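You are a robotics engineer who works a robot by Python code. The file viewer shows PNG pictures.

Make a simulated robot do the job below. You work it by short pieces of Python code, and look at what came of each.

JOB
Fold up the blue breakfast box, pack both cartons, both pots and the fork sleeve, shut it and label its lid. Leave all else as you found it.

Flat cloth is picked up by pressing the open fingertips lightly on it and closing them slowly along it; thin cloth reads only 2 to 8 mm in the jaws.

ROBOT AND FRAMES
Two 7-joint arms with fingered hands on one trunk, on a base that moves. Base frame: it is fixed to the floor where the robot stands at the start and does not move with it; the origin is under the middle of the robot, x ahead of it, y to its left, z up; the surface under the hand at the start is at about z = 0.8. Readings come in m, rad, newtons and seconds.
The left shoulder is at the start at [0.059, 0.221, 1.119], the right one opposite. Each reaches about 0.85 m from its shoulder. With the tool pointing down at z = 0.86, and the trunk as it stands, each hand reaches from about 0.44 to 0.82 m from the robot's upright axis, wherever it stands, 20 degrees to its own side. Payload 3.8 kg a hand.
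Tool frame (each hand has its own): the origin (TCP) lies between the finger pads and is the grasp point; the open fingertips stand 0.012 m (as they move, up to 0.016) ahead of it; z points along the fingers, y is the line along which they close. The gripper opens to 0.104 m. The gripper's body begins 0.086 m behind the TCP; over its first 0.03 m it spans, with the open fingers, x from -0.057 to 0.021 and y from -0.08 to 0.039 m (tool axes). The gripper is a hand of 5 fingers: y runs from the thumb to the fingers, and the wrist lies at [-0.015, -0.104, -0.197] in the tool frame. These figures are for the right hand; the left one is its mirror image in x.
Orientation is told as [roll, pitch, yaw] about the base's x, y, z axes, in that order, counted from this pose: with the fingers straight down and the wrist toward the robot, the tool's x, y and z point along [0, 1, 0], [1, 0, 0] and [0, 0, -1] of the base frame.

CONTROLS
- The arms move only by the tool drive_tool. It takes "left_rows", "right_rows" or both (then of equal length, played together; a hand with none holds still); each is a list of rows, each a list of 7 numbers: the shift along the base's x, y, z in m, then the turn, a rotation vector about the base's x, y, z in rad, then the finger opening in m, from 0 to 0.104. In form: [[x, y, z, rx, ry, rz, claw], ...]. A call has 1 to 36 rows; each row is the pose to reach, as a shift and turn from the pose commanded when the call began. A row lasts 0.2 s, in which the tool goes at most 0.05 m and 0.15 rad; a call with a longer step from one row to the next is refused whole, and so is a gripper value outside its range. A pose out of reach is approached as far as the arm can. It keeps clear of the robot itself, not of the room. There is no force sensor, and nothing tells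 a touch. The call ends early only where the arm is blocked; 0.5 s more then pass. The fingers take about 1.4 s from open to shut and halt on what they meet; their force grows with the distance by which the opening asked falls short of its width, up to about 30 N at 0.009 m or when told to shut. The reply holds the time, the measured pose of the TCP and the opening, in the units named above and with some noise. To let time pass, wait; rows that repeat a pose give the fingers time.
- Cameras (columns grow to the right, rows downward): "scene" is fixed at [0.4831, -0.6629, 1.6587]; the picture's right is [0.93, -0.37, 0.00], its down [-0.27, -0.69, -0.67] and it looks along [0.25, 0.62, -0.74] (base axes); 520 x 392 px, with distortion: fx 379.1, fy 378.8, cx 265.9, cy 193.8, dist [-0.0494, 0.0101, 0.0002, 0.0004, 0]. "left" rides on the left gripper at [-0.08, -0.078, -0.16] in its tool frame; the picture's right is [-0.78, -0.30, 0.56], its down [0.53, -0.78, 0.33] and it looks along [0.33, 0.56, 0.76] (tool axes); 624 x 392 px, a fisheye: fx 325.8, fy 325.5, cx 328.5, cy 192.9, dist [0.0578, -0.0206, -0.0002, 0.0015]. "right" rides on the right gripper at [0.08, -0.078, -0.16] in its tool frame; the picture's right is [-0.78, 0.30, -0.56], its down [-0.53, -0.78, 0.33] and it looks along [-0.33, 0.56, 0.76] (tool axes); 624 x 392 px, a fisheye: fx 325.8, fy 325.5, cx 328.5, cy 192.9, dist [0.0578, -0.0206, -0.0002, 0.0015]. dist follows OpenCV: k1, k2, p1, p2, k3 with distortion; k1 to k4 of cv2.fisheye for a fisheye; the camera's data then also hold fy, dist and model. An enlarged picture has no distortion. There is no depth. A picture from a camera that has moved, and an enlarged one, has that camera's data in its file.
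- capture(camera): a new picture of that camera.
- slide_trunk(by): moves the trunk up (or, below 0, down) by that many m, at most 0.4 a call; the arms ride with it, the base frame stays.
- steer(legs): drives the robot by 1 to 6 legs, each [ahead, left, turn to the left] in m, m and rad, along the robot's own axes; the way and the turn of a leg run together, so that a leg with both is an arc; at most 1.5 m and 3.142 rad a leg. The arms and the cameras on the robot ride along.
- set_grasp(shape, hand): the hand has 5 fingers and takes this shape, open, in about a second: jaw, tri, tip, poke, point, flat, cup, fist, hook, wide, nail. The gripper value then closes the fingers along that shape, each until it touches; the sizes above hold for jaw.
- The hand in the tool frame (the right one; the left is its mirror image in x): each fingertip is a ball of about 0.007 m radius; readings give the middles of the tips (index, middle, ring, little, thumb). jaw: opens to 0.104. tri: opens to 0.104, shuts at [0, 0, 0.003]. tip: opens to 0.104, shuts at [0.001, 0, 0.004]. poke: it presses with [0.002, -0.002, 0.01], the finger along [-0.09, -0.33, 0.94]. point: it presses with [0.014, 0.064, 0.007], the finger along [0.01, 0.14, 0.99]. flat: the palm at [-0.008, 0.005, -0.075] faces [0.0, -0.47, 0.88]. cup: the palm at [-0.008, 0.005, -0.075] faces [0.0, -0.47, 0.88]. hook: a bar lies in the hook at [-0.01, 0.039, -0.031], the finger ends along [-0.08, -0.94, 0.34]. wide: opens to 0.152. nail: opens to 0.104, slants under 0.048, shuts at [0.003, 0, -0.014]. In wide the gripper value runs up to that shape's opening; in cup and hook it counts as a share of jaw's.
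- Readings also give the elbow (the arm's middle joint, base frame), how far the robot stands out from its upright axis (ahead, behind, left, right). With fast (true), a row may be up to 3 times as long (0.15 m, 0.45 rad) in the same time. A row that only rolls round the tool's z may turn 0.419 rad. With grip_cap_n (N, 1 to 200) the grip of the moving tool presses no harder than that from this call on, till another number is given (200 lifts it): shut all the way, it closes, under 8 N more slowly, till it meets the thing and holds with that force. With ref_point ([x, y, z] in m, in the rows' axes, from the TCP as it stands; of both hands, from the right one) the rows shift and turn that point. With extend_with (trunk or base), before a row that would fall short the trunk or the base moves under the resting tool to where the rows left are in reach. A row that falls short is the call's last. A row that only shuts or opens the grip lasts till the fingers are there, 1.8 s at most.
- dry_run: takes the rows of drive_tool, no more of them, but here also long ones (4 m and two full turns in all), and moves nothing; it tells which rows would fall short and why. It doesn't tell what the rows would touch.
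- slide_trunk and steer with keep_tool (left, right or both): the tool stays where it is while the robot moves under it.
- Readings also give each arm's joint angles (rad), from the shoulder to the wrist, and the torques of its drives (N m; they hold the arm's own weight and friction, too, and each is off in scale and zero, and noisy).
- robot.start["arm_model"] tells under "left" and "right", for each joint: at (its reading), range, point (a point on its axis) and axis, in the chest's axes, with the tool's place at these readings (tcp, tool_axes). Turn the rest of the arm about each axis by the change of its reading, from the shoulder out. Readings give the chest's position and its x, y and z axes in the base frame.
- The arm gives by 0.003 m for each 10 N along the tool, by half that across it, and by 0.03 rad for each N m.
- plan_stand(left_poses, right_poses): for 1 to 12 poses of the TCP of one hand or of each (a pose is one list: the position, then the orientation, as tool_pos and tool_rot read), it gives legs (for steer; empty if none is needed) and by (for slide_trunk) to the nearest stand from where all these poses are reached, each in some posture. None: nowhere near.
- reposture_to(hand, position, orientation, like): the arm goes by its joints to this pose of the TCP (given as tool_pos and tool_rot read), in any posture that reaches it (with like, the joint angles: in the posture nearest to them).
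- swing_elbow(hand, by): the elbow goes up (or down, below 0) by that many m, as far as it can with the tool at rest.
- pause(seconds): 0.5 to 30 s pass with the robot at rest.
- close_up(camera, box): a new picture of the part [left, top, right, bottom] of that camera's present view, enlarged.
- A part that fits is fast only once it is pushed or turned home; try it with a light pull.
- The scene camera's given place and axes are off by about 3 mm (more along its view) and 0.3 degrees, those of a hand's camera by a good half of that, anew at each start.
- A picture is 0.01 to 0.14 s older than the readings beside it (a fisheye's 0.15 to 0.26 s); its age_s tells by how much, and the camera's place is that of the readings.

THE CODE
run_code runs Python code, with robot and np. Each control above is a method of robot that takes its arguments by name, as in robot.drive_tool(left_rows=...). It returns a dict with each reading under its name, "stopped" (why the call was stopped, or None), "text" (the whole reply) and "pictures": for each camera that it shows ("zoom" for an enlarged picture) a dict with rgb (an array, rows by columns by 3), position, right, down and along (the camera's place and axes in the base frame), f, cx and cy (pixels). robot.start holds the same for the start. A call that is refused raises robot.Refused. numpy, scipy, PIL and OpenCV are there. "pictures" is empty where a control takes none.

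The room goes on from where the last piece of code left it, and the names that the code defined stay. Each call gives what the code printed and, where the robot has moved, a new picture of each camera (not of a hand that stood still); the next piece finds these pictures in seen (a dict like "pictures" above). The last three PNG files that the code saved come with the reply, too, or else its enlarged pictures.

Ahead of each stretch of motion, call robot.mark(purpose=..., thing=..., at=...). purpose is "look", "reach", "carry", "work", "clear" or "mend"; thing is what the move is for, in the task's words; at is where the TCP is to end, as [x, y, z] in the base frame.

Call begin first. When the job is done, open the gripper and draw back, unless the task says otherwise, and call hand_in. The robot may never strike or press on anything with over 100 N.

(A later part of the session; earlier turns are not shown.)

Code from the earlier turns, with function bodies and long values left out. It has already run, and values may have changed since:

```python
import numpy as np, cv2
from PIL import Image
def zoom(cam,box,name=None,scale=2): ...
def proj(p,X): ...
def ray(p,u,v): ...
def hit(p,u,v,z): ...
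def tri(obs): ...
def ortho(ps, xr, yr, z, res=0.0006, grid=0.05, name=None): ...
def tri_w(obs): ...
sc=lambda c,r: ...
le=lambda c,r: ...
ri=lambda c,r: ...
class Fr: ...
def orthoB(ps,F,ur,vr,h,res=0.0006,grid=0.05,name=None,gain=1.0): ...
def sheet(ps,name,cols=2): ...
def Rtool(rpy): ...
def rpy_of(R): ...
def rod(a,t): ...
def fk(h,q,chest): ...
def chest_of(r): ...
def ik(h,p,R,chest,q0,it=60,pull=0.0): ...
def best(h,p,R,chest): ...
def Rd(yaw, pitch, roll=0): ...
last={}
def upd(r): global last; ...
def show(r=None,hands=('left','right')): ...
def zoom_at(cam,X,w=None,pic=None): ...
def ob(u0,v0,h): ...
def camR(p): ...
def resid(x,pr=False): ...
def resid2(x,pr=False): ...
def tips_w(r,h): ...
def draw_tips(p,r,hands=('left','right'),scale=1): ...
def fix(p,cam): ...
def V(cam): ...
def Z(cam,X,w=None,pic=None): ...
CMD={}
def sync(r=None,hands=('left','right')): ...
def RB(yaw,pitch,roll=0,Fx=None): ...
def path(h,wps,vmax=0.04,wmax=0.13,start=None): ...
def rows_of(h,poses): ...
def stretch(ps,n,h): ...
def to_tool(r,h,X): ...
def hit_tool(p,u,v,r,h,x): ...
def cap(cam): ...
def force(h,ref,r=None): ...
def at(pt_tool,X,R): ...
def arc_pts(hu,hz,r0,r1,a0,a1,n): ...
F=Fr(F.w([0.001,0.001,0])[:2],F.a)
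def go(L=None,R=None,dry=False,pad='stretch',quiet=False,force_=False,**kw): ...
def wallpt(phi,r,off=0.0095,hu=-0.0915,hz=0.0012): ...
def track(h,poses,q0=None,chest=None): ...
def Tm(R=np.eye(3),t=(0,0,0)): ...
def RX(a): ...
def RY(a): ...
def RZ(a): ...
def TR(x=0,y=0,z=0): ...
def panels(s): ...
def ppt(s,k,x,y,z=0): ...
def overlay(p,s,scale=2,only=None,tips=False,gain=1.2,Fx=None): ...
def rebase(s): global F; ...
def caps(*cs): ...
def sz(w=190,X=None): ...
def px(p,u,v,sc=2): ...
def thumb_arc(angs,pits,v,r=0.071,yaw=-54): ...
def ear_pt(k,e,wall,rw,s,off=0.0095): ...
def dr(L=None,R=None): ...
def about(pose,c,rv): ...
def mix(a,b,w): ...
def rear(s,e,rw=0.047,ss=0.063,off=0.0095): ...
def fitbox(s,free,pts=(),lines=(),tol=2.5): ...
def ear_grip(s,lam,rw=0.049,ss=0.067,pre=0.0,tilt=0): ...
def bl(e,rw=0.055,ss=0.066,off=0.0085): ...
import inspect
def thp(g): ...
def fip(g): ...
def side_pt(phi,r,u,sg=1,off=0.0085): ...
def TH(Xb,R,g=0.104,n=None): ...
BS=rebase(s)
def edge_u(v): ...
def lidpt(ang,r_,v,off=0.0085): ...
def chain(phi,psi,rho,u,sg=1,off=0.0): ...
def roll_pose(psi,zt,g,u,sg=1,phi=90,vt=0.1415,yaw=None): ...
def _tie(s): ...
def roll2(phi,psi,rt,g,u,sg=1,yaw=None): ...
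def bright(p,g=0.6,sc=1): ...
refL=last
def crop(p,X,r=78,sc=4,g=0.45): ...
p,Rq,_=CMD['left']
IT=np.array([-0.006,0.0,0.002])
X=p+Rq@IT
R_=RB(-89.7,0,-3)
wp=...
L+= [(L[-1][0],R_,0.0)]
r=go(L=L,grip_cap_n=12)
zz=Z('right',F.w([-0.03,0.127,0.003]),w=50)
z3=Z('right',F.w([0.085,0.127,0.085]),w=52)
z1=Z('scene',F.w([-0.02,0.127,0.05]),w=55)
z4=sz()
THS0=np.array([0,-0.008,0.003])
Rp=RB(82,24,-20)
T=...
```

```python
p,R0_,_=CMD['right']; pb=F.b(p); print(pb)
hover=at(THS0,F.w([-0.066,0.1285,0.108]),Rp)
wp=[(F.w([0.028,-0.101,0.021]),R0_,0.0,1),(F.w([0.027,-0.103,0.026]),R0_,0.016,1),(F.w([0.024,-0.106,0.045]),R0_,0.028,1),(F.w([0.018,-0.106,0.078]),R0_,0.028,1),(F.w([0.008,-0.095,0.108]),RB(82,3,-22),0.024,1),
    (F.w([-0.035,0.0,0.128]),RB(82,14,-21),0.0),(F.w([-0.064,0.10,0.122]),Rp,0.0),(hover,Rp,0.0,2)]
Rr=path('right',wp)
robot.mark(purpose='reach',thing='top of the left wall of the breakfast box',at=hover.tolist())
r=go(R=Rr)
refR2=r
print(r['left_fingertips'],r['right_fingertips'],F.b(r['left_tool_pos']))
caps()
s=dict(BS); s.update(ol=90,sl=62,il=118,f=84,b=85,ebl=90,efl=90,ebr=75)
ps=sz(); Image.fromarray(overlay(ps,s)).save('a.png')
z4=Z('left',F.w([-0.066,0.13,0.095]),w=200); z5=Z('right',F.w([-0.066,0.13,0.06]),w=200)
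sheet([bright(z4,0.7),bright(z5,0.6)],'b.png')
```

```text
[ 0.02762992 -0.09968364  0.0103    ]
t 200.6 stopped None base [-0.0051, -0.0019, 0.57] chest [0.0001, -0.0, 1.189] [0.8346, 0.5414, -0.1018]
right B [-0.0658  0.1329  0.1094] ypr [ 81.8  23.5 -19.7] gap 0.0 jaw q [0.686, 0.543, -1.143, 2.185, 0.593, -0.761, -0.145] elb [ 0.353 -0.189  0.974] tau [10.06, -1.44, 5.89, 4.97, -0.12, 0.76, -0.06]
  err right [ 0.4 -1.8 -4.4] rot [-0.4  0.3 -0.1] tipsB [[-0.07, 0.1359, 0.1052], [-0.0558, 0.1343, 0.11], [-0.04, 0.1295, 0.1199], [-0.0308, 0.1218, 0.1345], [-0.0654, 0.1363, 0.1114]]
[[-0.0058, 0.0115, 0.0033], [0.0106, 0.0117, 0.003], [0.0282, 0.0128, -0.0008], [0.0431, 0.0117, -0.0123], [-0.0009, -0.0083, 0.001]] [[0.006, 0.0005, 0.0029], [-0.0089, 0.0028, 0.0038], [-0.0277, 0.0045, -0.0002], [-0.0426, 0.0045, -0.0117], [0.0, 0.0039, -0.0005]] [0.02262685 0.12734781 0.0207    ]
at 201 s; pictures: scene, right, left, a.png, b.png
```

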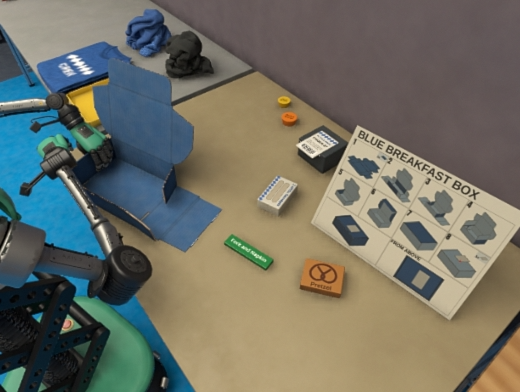

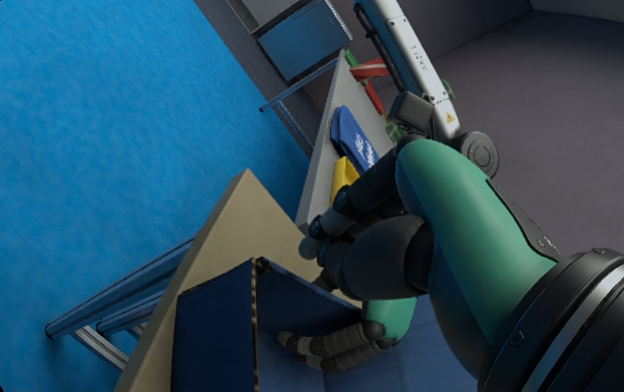

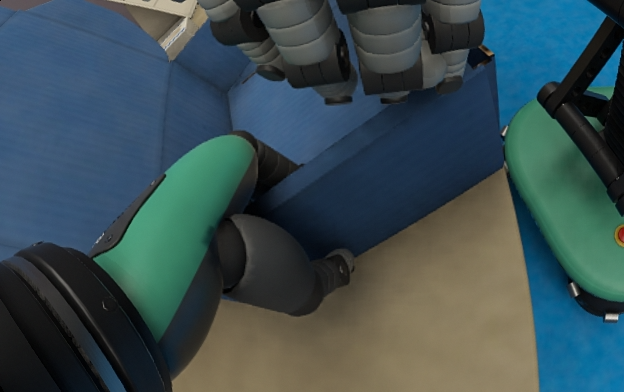

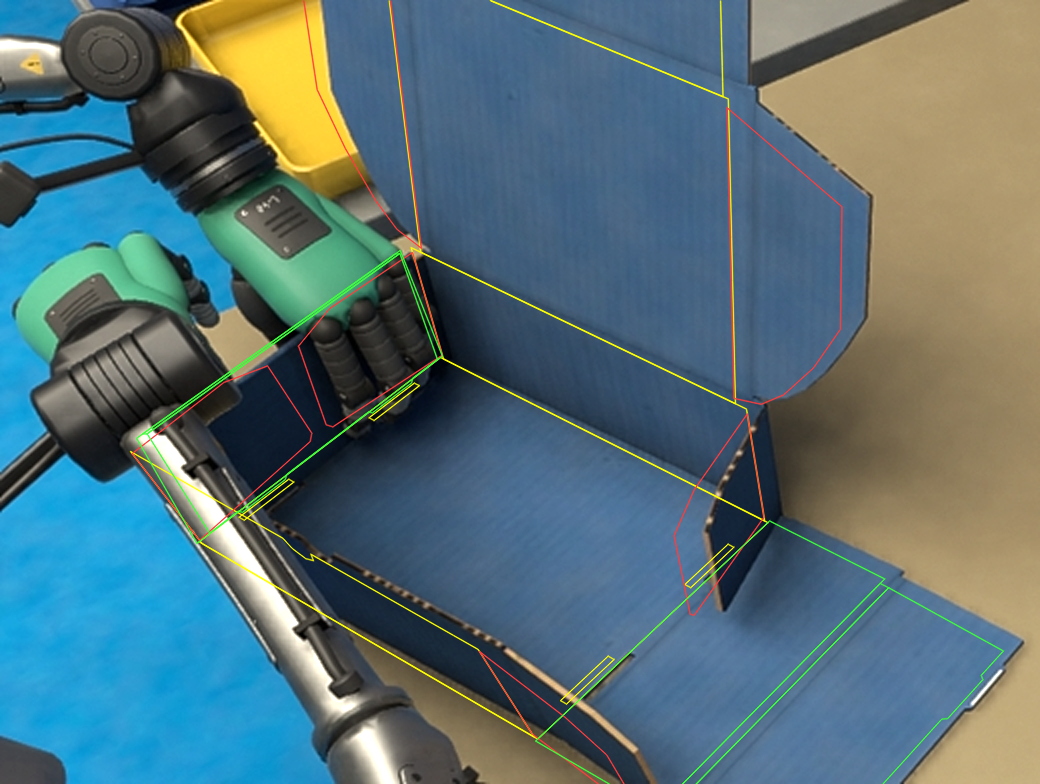

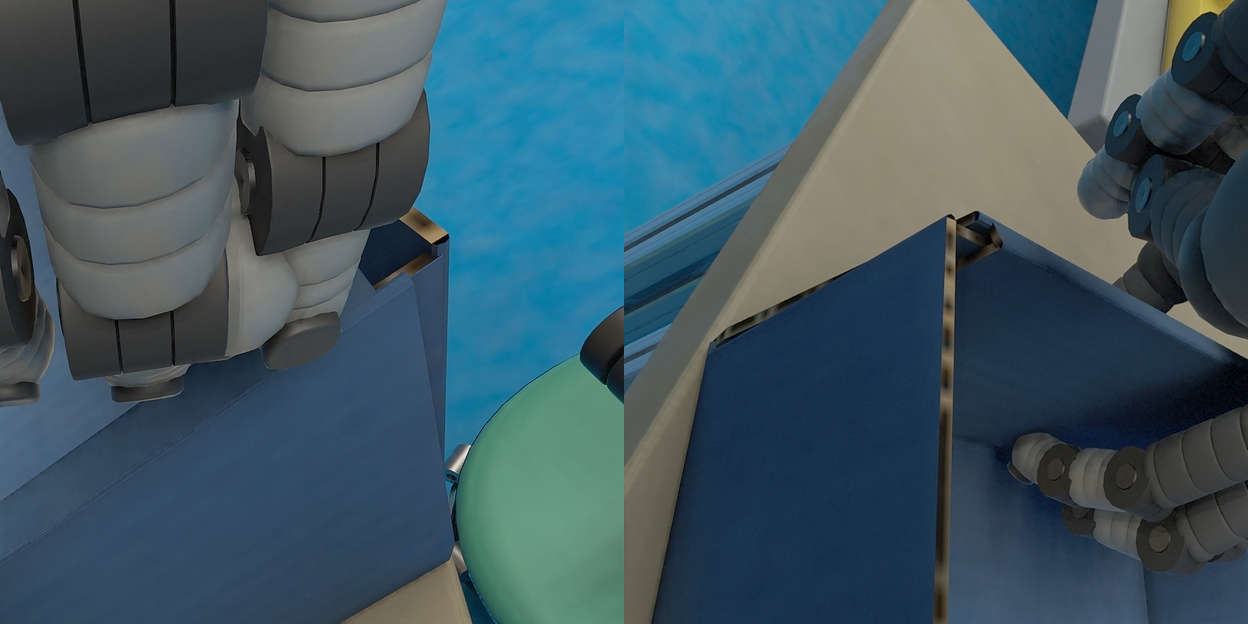

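```python
pts=[px(ps,1023,640)+('ir',0.082,0.086),px(ps,782,515)+('base',0.0915,-0.133),px(ps,904,571)+('or_',0.0845,0.093),px(ps,872,193)+('dr',0.148,-0.075),px(ps,868,317)+('dr',0.078,-0.075),
     px(ps,722,611)+('ebr',0.005,-0.0865),px(ps,706,533)+('ebr',0.066,-0.0875),px(ps,767,405)+('b',0.084,-0.1305),px(ps,441,358)+('base',0.0915,0.127),
     (z4,413,277,'ol',0.0845,0.093),(z4,449,561,'base',-0.093,0.133),(z4,441,238,'f',0.0822,-0.1305),(z5,950-624,217,'f',0.0822,-0.1305),(z5,977-624,214,'ol',0.0845,0.093),(z5,710-624,346,'base',-0.093,0.133)]
s=fitbox(s,['du','dv','yaw','b','lid','ebr','f','ol'],pts,tol=4)
Image.fromarray(overlay(ps,s)).save('a.png')
sheet([overlay(z4,s,1),overlay(z5,s,1)],'b.png')
print(ppt(s,'il',0,0.068),ppt(s,'ol',0.0845,0.068))
print(F.b(tri([(z4,378,288),(z5,1000-624,238)])) if False else '')
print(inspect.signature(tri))
```

```text
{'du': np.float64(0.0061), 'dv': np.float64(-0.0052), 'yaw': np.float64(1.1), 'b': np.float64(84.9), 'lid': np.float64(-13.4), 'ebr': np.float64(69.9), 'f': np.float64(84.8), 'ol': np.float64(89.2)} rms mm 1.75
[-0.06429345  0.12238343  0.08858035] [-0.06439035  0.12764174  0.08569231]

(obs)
at 201 s; pictures: a.png, b.png
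```

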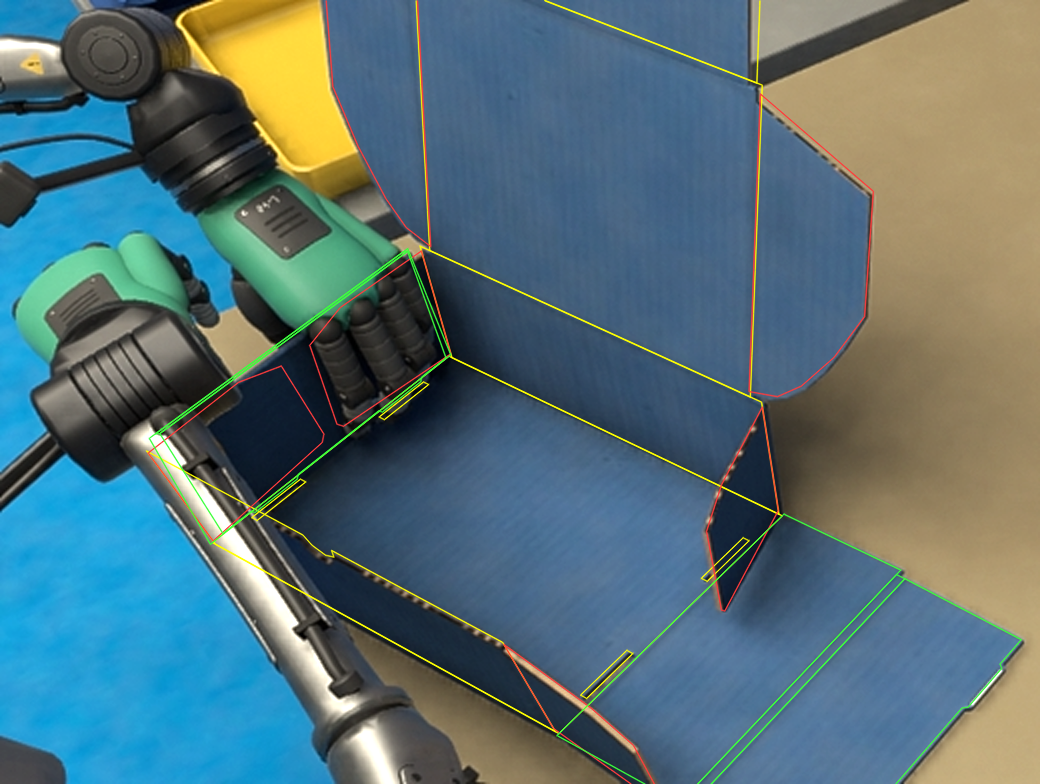

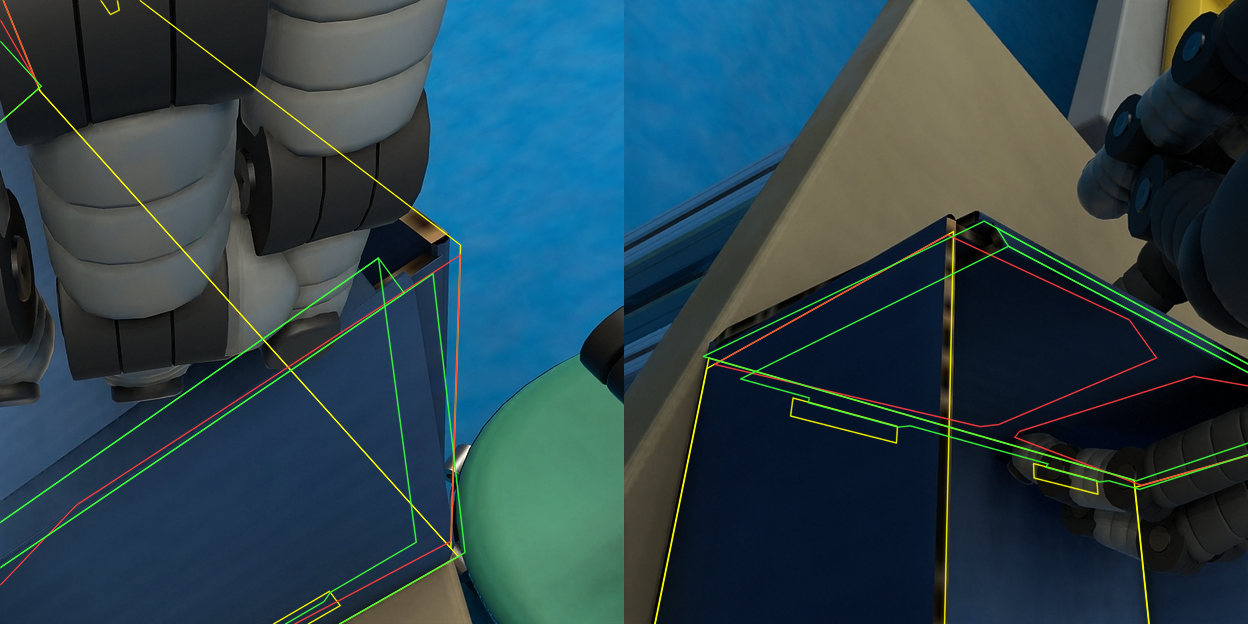

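```python
T=tips_w(last,'right'); print(proj(z5,T[0]),F.b(T[0]))
def hit_plane(p,u,v,P0,n):
    d=ray(p,u,v); return p['position']+d*((P0-p['position'])@n)/(d@n)
for q in ((376,238),(353,214),(326,217)):
    print(q,F.b(hit_plane(z5,q[0],q[1],F.w([-0.0854,0.125,0]),F.R[:,0])).round(4),F.b(hit_plane(z5,q[0],q[1],F.w([0,0,0.089]),F.R[:,2])).round(4))
print(F.b(hit_plane(z5,590,340,F.w([0,0,0.0895]),F.R[:,2])).round(4))
print(F.b(hit_plane(z4,0,500,F.w([0,0,0.0895]),F.R[:,2])).round(4),F.b(hit_plane(z4,140,402,F.w([0,0,0.0895]),F.R[:,2])).round(4))
Image.fromarray(draw_tips(z5,last,scale=2)).save('a.png'); Image.fromarray(draw_tips(z4,last,scale=2)).save('b.png')
```

```text
[[488.91114562 186.17368891]] [-0.07004677  0.13589692  0.10524201]
(376, 238) [-0.0854  0.1245  0.0866] [-0.0883  0.1224  0.089 ]
(353, 214) [-0.0854  0.1327  0.0804] [-0.0952  0.1249  0.089 ]
(326, 217) [-0.0854  0.1351  0.0728] [-0.1027  0.121   0.089 ]
[0.0002 0.1271 0.0895]
[-0.0237  0.1201  0.0895] [-0.0494  0.1199  0.0895]
at 201 s; pictures: a.png, b.png
```

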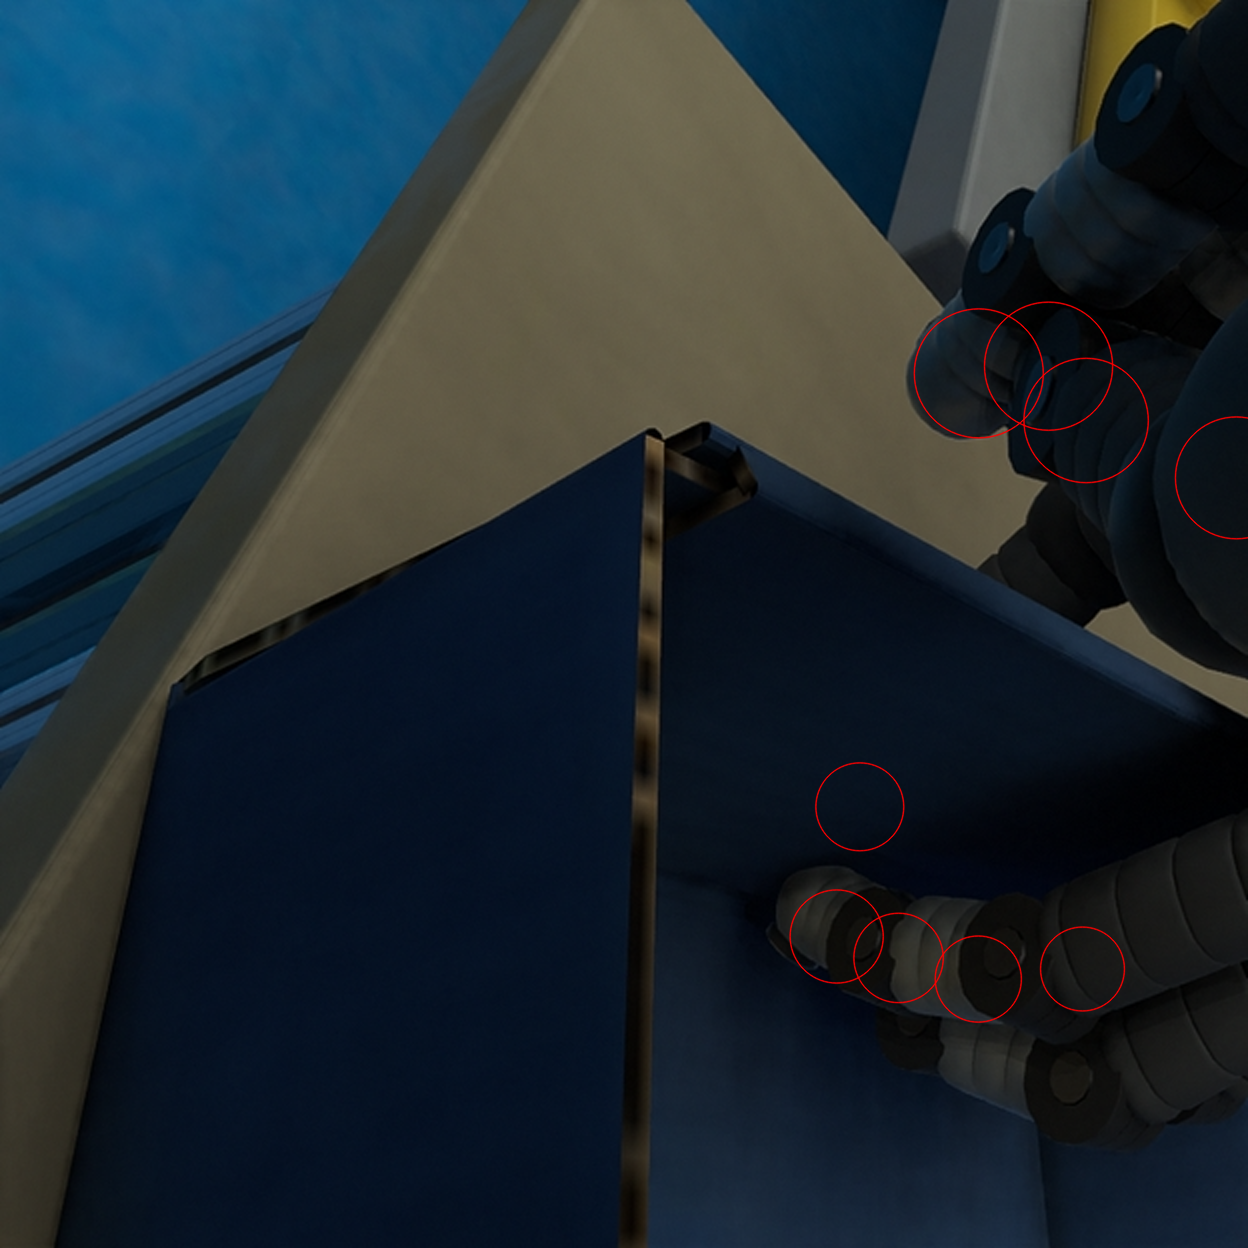

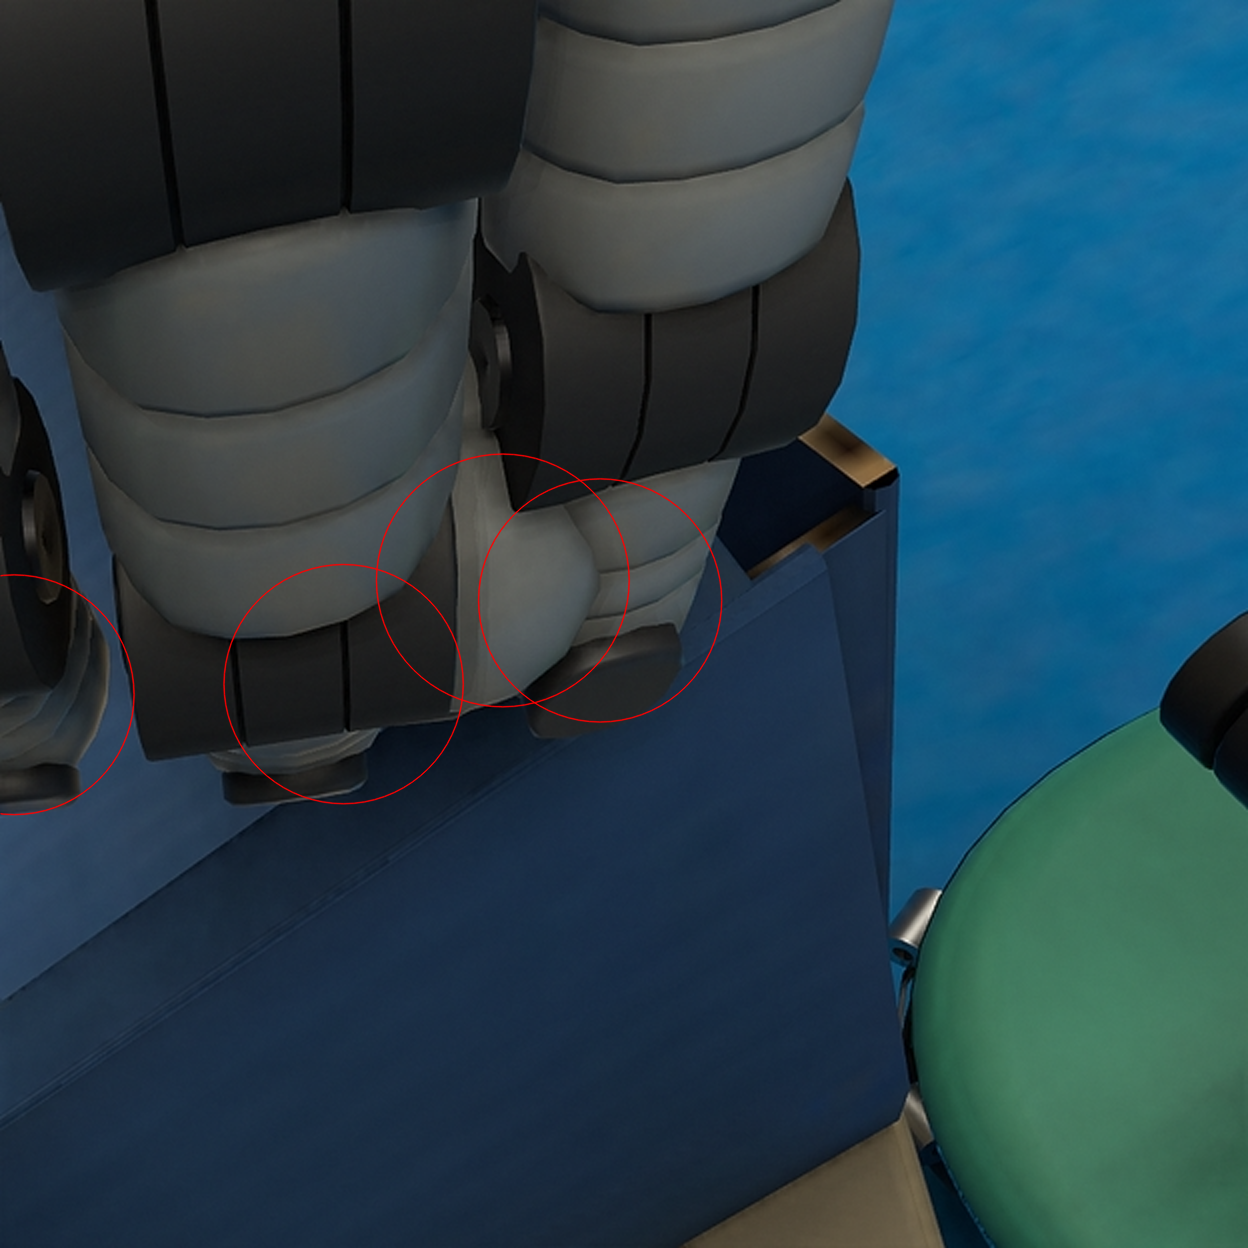

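```python
p=CMD['right'][0]
d=lambda u,v,z:F.R@np.array([u,v,z])
wp=[(p+d(0.008,-0.0115,-0.002),None,0.0,1),(p+d(0.008,-0.0115,-0.008),None,0.0,1),(p+d(0.008,-0.0115,-0.022),None,0.0,3),(None,None,0.0,1)]
Rr=path('right',wp)
robot.mark(purpose='work',thing='top of the left wall of the breakfast box',at=Rr[-1][0].tolist())
r=go(R=Rr)
print(force('right',refR2), r['text'][:80])
print(r['left_fingertips'],r['right_fingertips'],F.b(r['left_tool_pos']))
caps()
z4=Z('left',F.w([-0.066,0.125,0.09]),w=200); z5=Z('right',F.w([-0.066,0.125,0.06]),w=160); z6=Z('right',F.w([-0.085,0.125,0.088]),w=55)
z1=Z('scene',F.w([0.0,0.122,0.01]),w=40)
sheet([bright(z4,0.7),bright(z5,0.5),bright(z6,0.5),bright(z1,0.5)],'b.png')
```

```text
t 202.2 stopped None base [-0.0051, -0.0019, 0.57] chest [-0.0018, -0.0023, 1.188] [0.8346, 0.5416, -0.1009]
right B [-0.0587  0.1235  0.0965] ypr [ 82.1  24.6 -19.8] gap 0.0 jaw q [0.675, 0.585, -1.148, 2.152, 0.632, -0.674, -0.19] elb [ 0.353 -0.198  0.977] tau [5.66, 2.35, 0.19, 0.18, 0.14, -0.99, -0.09]
  err right [-0.5  0.2  4.7] rot [0.7 0.1 0.2] tipsB [[-0.063, 0.1265, 0.0924], [-0.0459, 0.1243, 0.0979], [-0.033, 0.116, 0.1054], [-0.0236, 0.1086, 0.1206], [-0.0572, 0.1242, 0.0984]]
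[-0.9 -3.6 14.3] t: 202.2
left_tool_pos: [0.3034, 0.3471, 0.8208]
left_tool_rot: [-0.052, -0.021,
[[-0.0058, 0.0115, 0.0033], [0.0106, 0.0117, 0.003], [0.0282, 0.0128, -0.0008], [0.0431, 0.0117, -0.0123], [-0.0005, -0.008, 0.0006]] [[0.006, 0.0005, 0.0029], [-0.0119, 0.0029, 0.0041], [-0.0282, 0.0002, -0.0002], [-0.0435, 0.001, -0.012], [-0.0017, 0.0016, -0.0008]] [0.022287   0.12722738 0.0208    ]
at 202 s; pictures: scene, right, b.png
```

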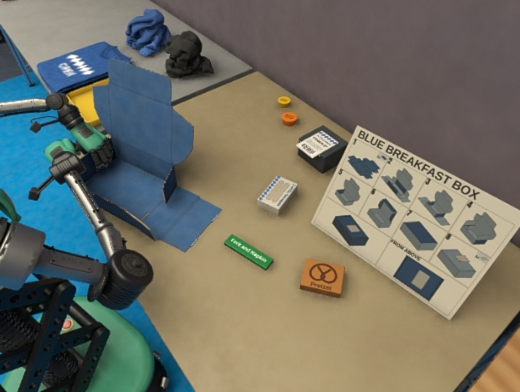

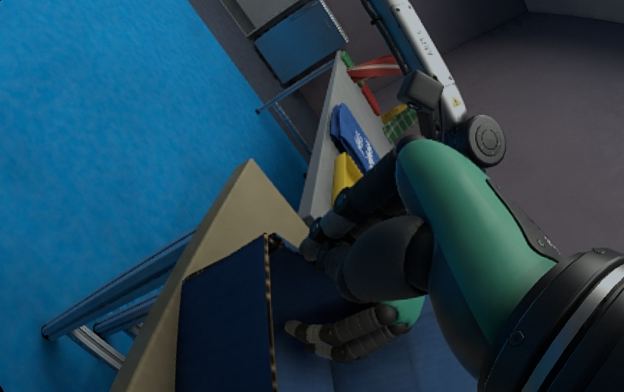

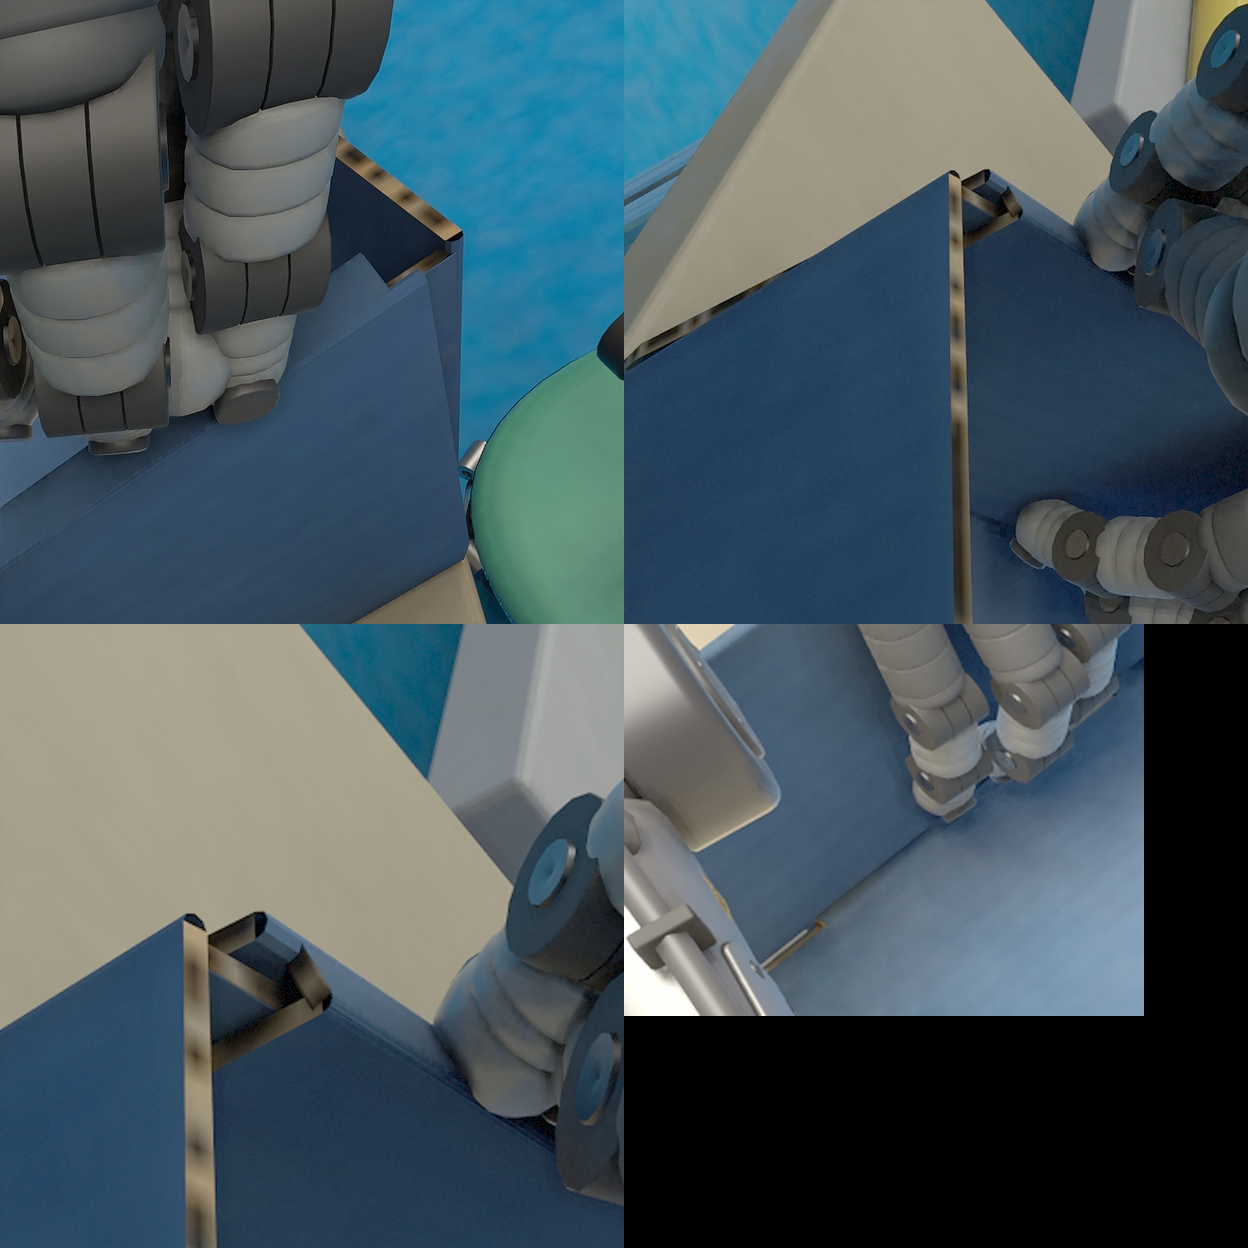

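```python
za=Z('scene',F.w([-0.025,0.122,0.004]),w=24); zb=Z('right',F.w([-0.085,0.125,0.088]),w=52)
print(F.b(hit_plane(z6,327,379,F.w([-0.0854,0.125,0]),F.R[:,0])).round(4))
p=CMD['right'][0]
Rr=path('right',[(p+d(0,-0.001,-0.011),None,0.0,3),(None,None,0.0,1)])
robot.mark(purpose='work',thing='top of the left wall of the breakfast box',at=Rr[-1][0].tolist())
r=go(R=Rr)
print(force('right',refR2), r['text'][:80])
caps()
zc=Z('scene',F.w([-0.025,0.122,0.004]),w=24); zd=Z('right',F.w([-0.085,0.125,0.088]),w=52)
sheet([bright(za,0.6),bright(zb,0.5),bright(zc,0.6),bright(zd,0.5)],'b.png')
```

```text
[-0.0854  0.1191  0.0885]
t 203.6 stopped None base [-0.0051, -0.0019, 0.57] chest [-0.0008, -0.0017, 1.189] [0.8346, 0.5416, -0.1003]
right B [-0.0579  0.1234  0.0901] ypr [ 82.3  25.1 -20.2] gap 0.0 jaw q [0.667, 0.585, -1.155, 2.138, 0.625, -0.646, -0.201] elb [ 0.353 -0.201  0.972] tau [1.45, 5.31, -2.41, -3.86, -0.02, -2.57, -0.07]
  err right [0.3 1.1 9.3] rot [ 1.1 -0.3  0.2] tipsB [[-0.0629, 0.1291, 0.0858], [-0.0449, 0.1266, 0.0907], [-0.0323, 0.1158, 0.0992], [-0.0229, 0.1083, 0.1143], [-0.0563, 0.1272, 0.0942]]
[-2.5 -4.9 24.9] t: 203.6
left_tool_pos: [0.3021, 0.3468, 0.8202]
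left_tool_rot: [-0.051, -0.024,
at 204 s; pictures: scene, right, b.png
```

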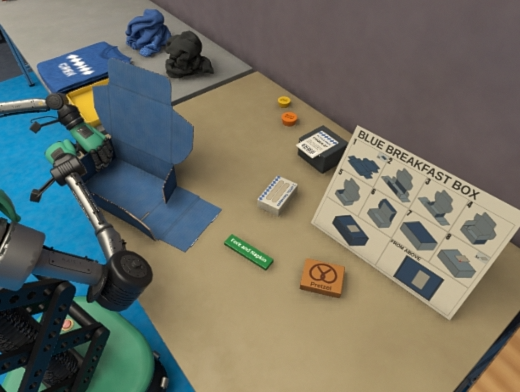

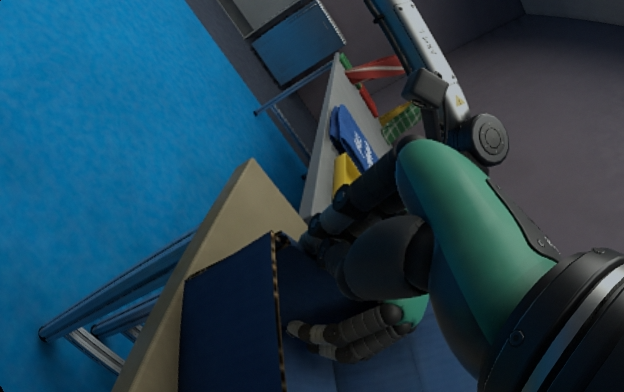

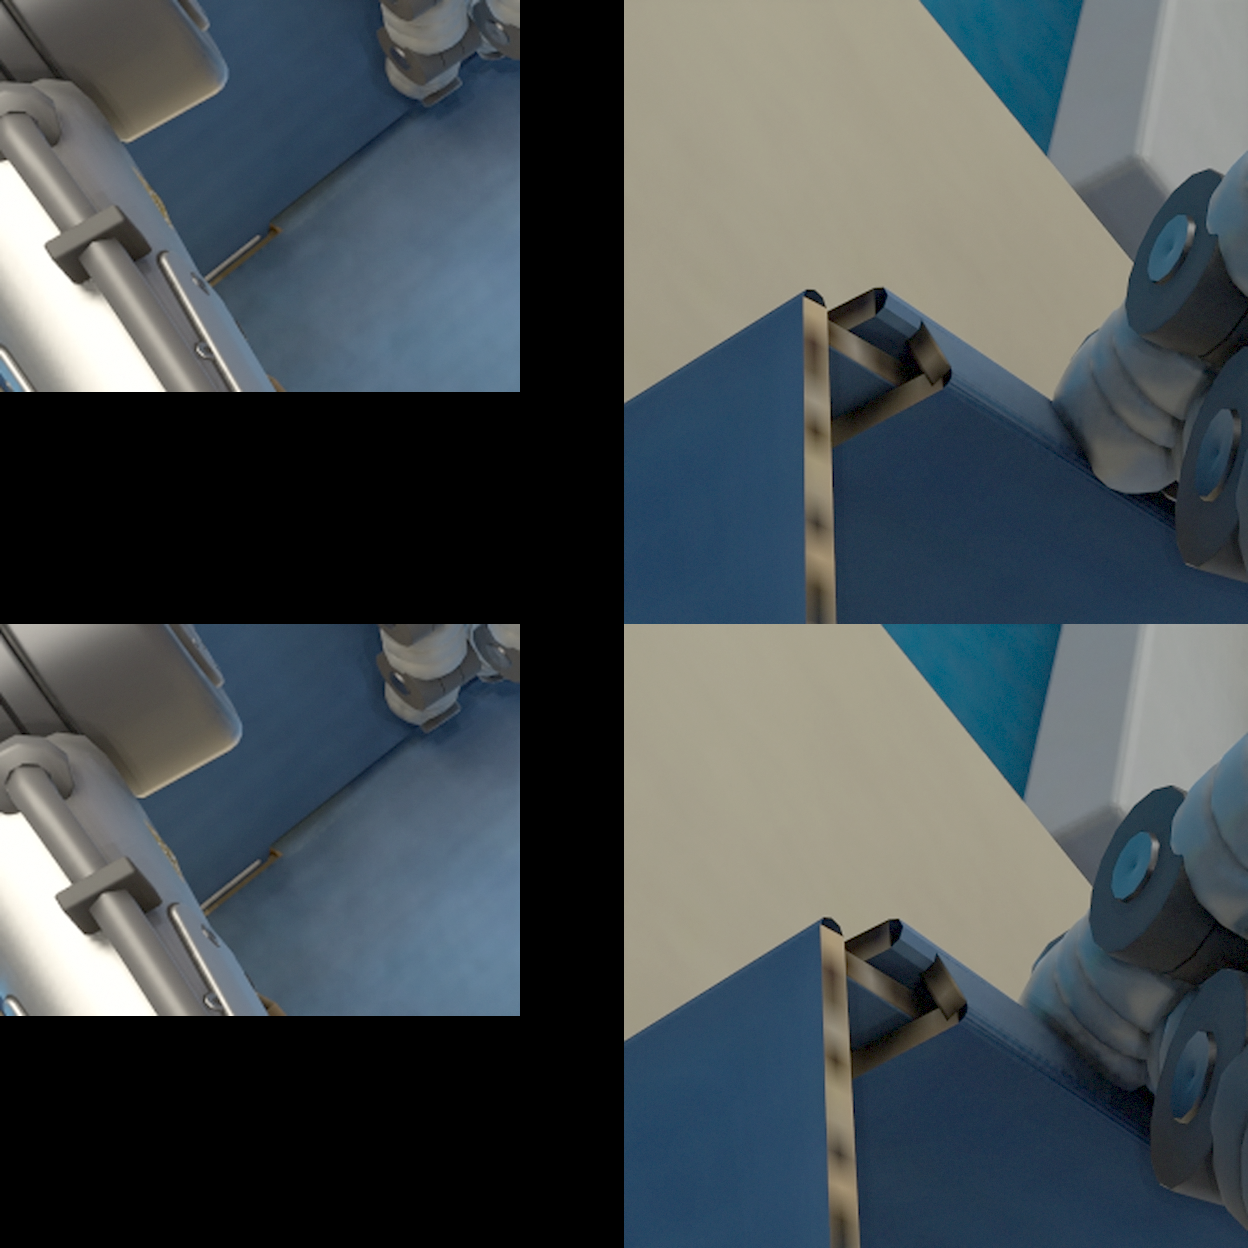

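```python
ph=hover
wp=[(ph+d(0.008,-0.012,-0.014),None,0.0,1),(ph+d(0.008,-0.0125,-0.003),None,0.0,1),(ph+d(0.008,-0.0150,-0.003),None,0.0,1),(ph+d(0.008,-0.0150,-0.011),None,0.0,1),(ph+d(0.008,-0.0165,-0.019),None,0.0,2)]
Rr=path('right',wp)
robot.mark(purpose='work',thing='top of the left wall of the breakfast box',at=Rr[-1][0].tolist())
r=go(R=Rr)
print(force('right',refR2), r['text'][:80])
caps()
zc=Z('scene',F.w([-0.025,0.122,0.004]),w=24); zd=Z('right',F.w([-0.075,0.125,0.088]),w=52); z4=Z('left',F.w([-0.066,0.125,0.09]),w=140)
sheet([bright(zc,0.6),bright(zd,0.5),bright(z4,0.7)],'b.png')
```

```text
t 205.2 stopped None base [-0.0051, -0.0019, 0.57] chest [-0.0013, -0.0009, 1.1893] [0.8345, 0.5416, -0.1012]
right B [-0.0573  0.1196  0.0968] ypr [ 81.8  24.5 -19.8] gap 0.0 jaw q [0.675, 0.599, -1.145, 2.161, 0.642, -0.674, -0.194] elb [ 0.354 -0.201  0.977] tau [6.11, 1.3, 1.71, 2.01, 0.12, -0.73, -0.02]
  err right [0.8 1.4 2. ] rot [ 0.5  0.1 -0.1] tipsB [[-0.0613, 0.1231, 0.0927], [-0.0444, 0.1198, 0.0986], [-0.0317, 0.112, 0.1058], [-0.0223, 0.1046, 0.1209], [-0.0541, 0.1206, 0.098]]
[ 0.9 -1.2 10.1] t: 205.2
left_tool_pos: [0.3025, 0.3469, 0.8201]
left_tool_rot: [-0.052, -0.022,
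at 205 s; pictures: scene, right, b.png
```

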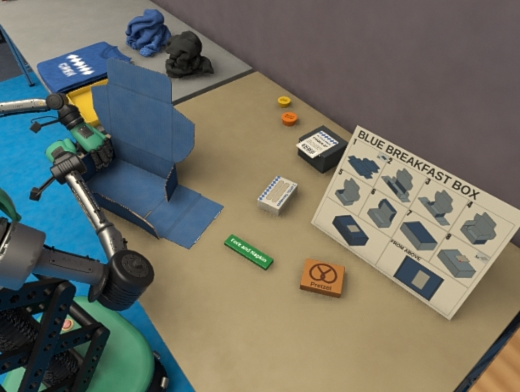

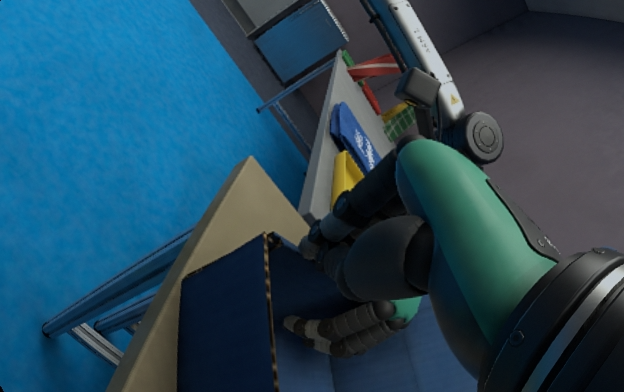

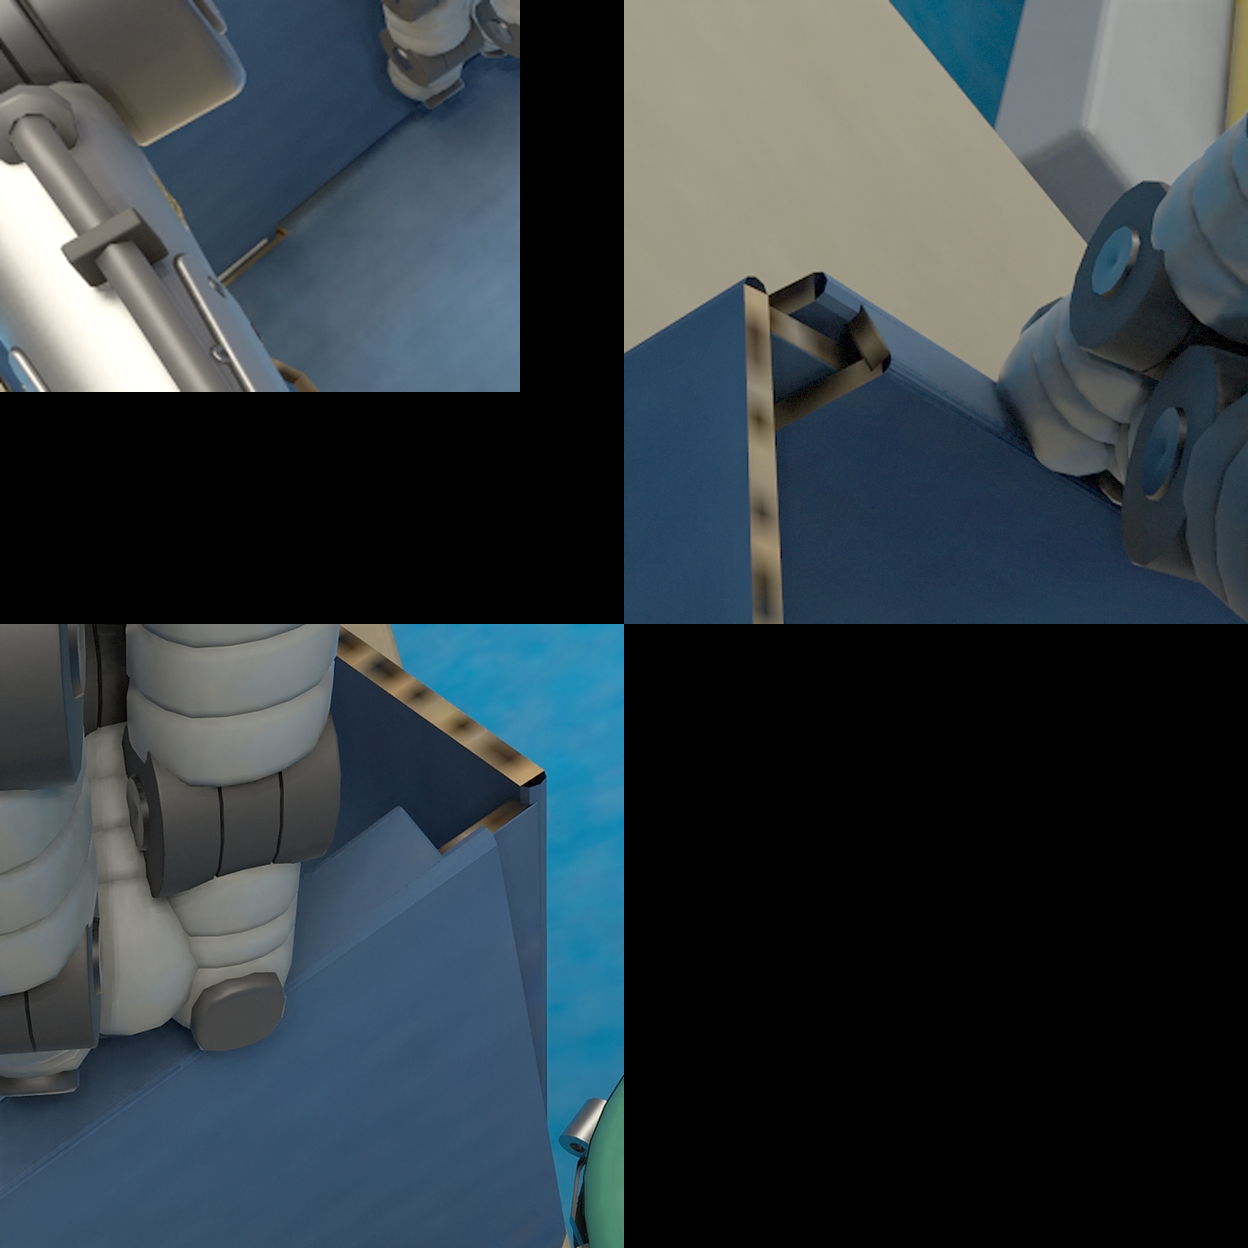

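```python
Rt=Rtool(last['right_tool_rot']); pt_=np.array(last['right_tool_pos'])
def tool_hit(p,u,v,x):
    X=hit_plane(p,u,v,pt_+Rt@np.array([x,0,0]),Rt[:,0]); return (Rt.T@(X-pt_)).round(4),F.b(X).round(4)
print('thumb IP',tool_hit(zd,1162-624,455,0.008)); print('index DIP',tool_hit(zd,1116-624,258,0.013))
print(last['right_fingertips'])
zt=Z('right',pt_+Rt@np.array([0,-0.01,-0.005]),w=90)
Image.fromarray(bright(dict(rgb=draw_tips(zt,last,('right',),2)),0.45)).save('a.png')
```

```text
thumb IP (array([ 0.008 , -0.0111, -0.0181]), array([-0.0731,  0.1057,  0.1052]))
index DIP (array([ 0.013 ,  0.0057, -0.009 ]), array([-0.072 ,  0.1252,  0.1028]))
[[0.0058, 0.0009, 0.0031], [-0.0123, 0.0026, 0.0036], [-0.0282, 0.0002, -0.0002], [-0.0435, 0.001, -0.012], [-0.003, 0.0018, 0.0006]]
at 205 s; pictures: a.png
```

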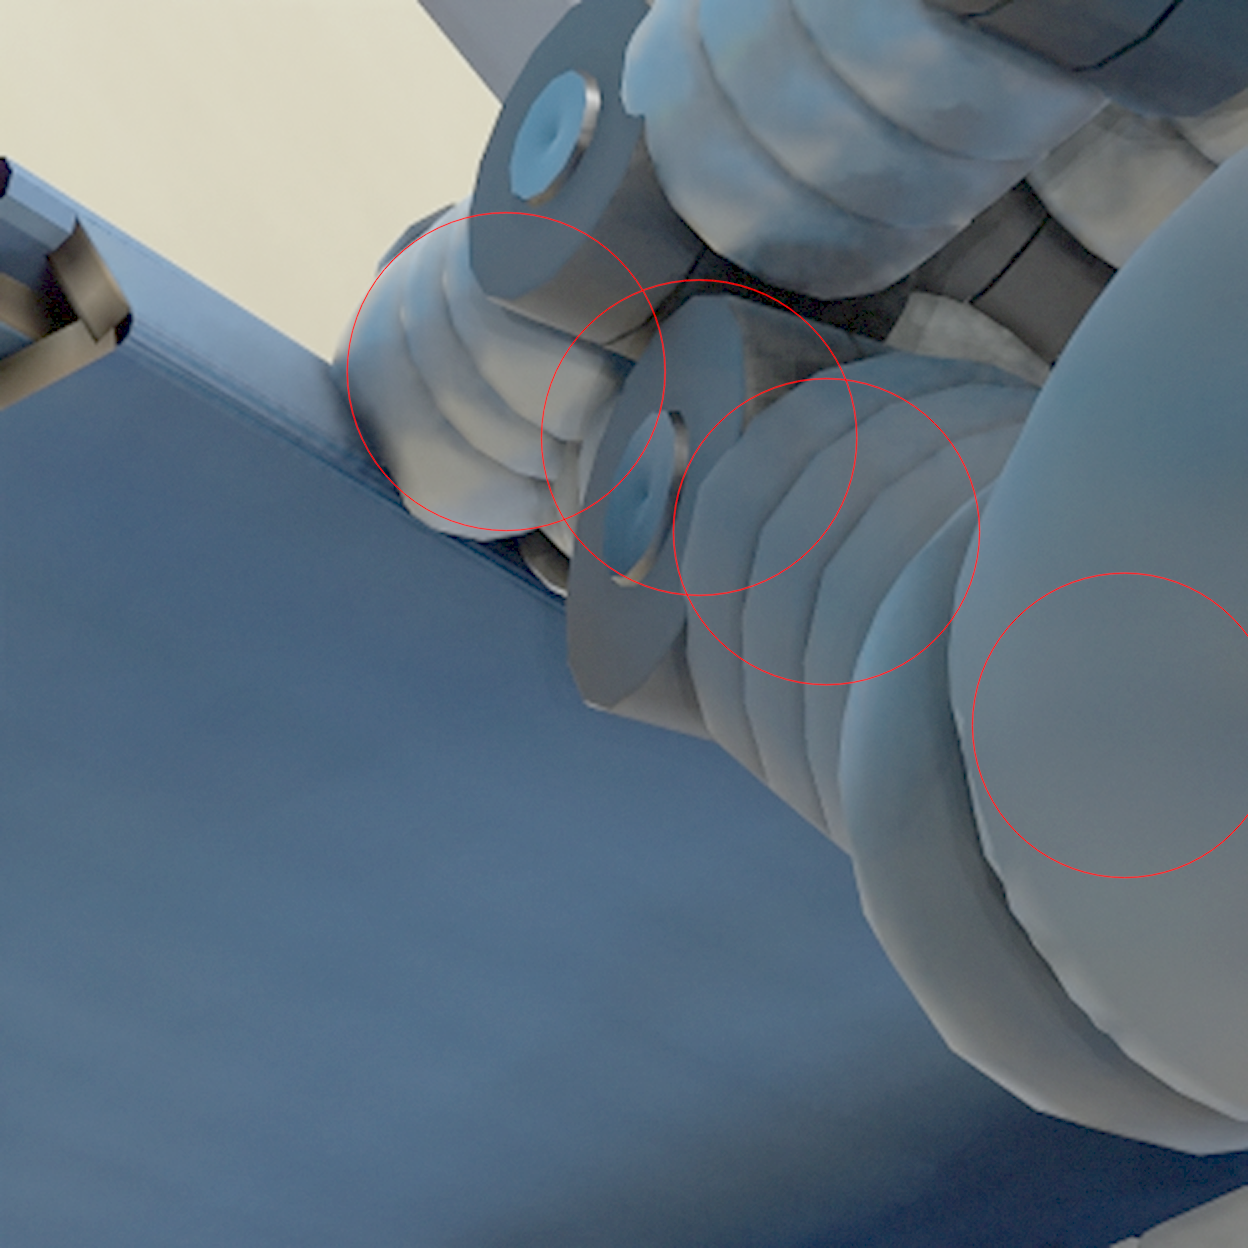

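```python
p=CMD['right'][0]; pl_=CMD['left'][0]
Rr=path('right',[(p+d(0,-0.003,-0.015),None,0.0,3),(None,None,0.0,1)])
L=path('left',[(pl_+d(0,0,-0.008),None,0.0,3),(None,None,0.0,1)])
robot.mark(purpose='work',thing='top of the left wall of the breakfast box',at=Rr[-1][0].tolist())
r=go(L=L,R=Rr)
print(force('right',refR2),force('left',refL), r['text'][:80])
caps()
zc=Z('scene',F.w([-0.025,0.122,0.004]),w=24); zd=Z('right',F.w([-0.075,0.125,0.088]),w=52); z4=Z('left',F.w([-0.066,0.125,0.09]),w=140)
sheet([bright(zc,0.6),bright(zd,0.5),bright(z4,0.7)],'b.png')
```

```text
t 206.4 stopped None base [-0.0051, -0.0019, 0.57] chest [-0.0012, -0.0002, 1.1894] [0.8347, 0.5418, -0.0991]
left B [0.0205 0.1269 0.0188] ypr [-89.7   1.5  -2.6] gap 0.0127 jaw q [0.84, 0.853, -0.997, 1.688, -1.529, 1.121, 2.204] elb [-0.069  0.46   1.04 ] tau [5.2, 1.55, 3.06, 1.45, -0.3, 0.06, -0.21]
right B [-0.0584  0.1172  0.0948] ypr [ 82.3  25.6 -20.5] gap 0.0 jaw q [0.667, 0.611, -1.147, 2.155, 0.644, -0.634, -0.208] elb [ 0.356 -0.205  0.977] tau [-2.66, 6.11, -6.31, -4.56, 0.39, -3.52, -0.06]
  err left [-1.  -3.8  3.8] rot [-1.5 -0.4 -0. ] tipsB [[0.0147, 0.1153, 0.0161], [0.0322, 0.1158, 0.0157], [0.049, 0.1155, 0.0187], [0.0642, 0.1157, 0.0294], [0.0201, 0.1351, 0.018]]
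  err right [-0.3  1.9 15. ] rot [ 1.5 -0.6  0.1] tipsB [[-0.0619, 0.1223, 0.0908], [-0.0449, 0.1185, 0.0955], [-0.0329, 0.1095, 0.1039], [-0.0236, 0.1018, 0.1191], [-0.0559, 0.1194, 0.0961]]
[ 0.6 -6.8 31.7] [ 4.4 -6.7  5.7] t: 206.4
left_tool_pos: [0.3022, 0.3458, 0.8188]
left_tool_rot: [-0.046, -0.026,
at 206 s; pictures: scene, b.png
```

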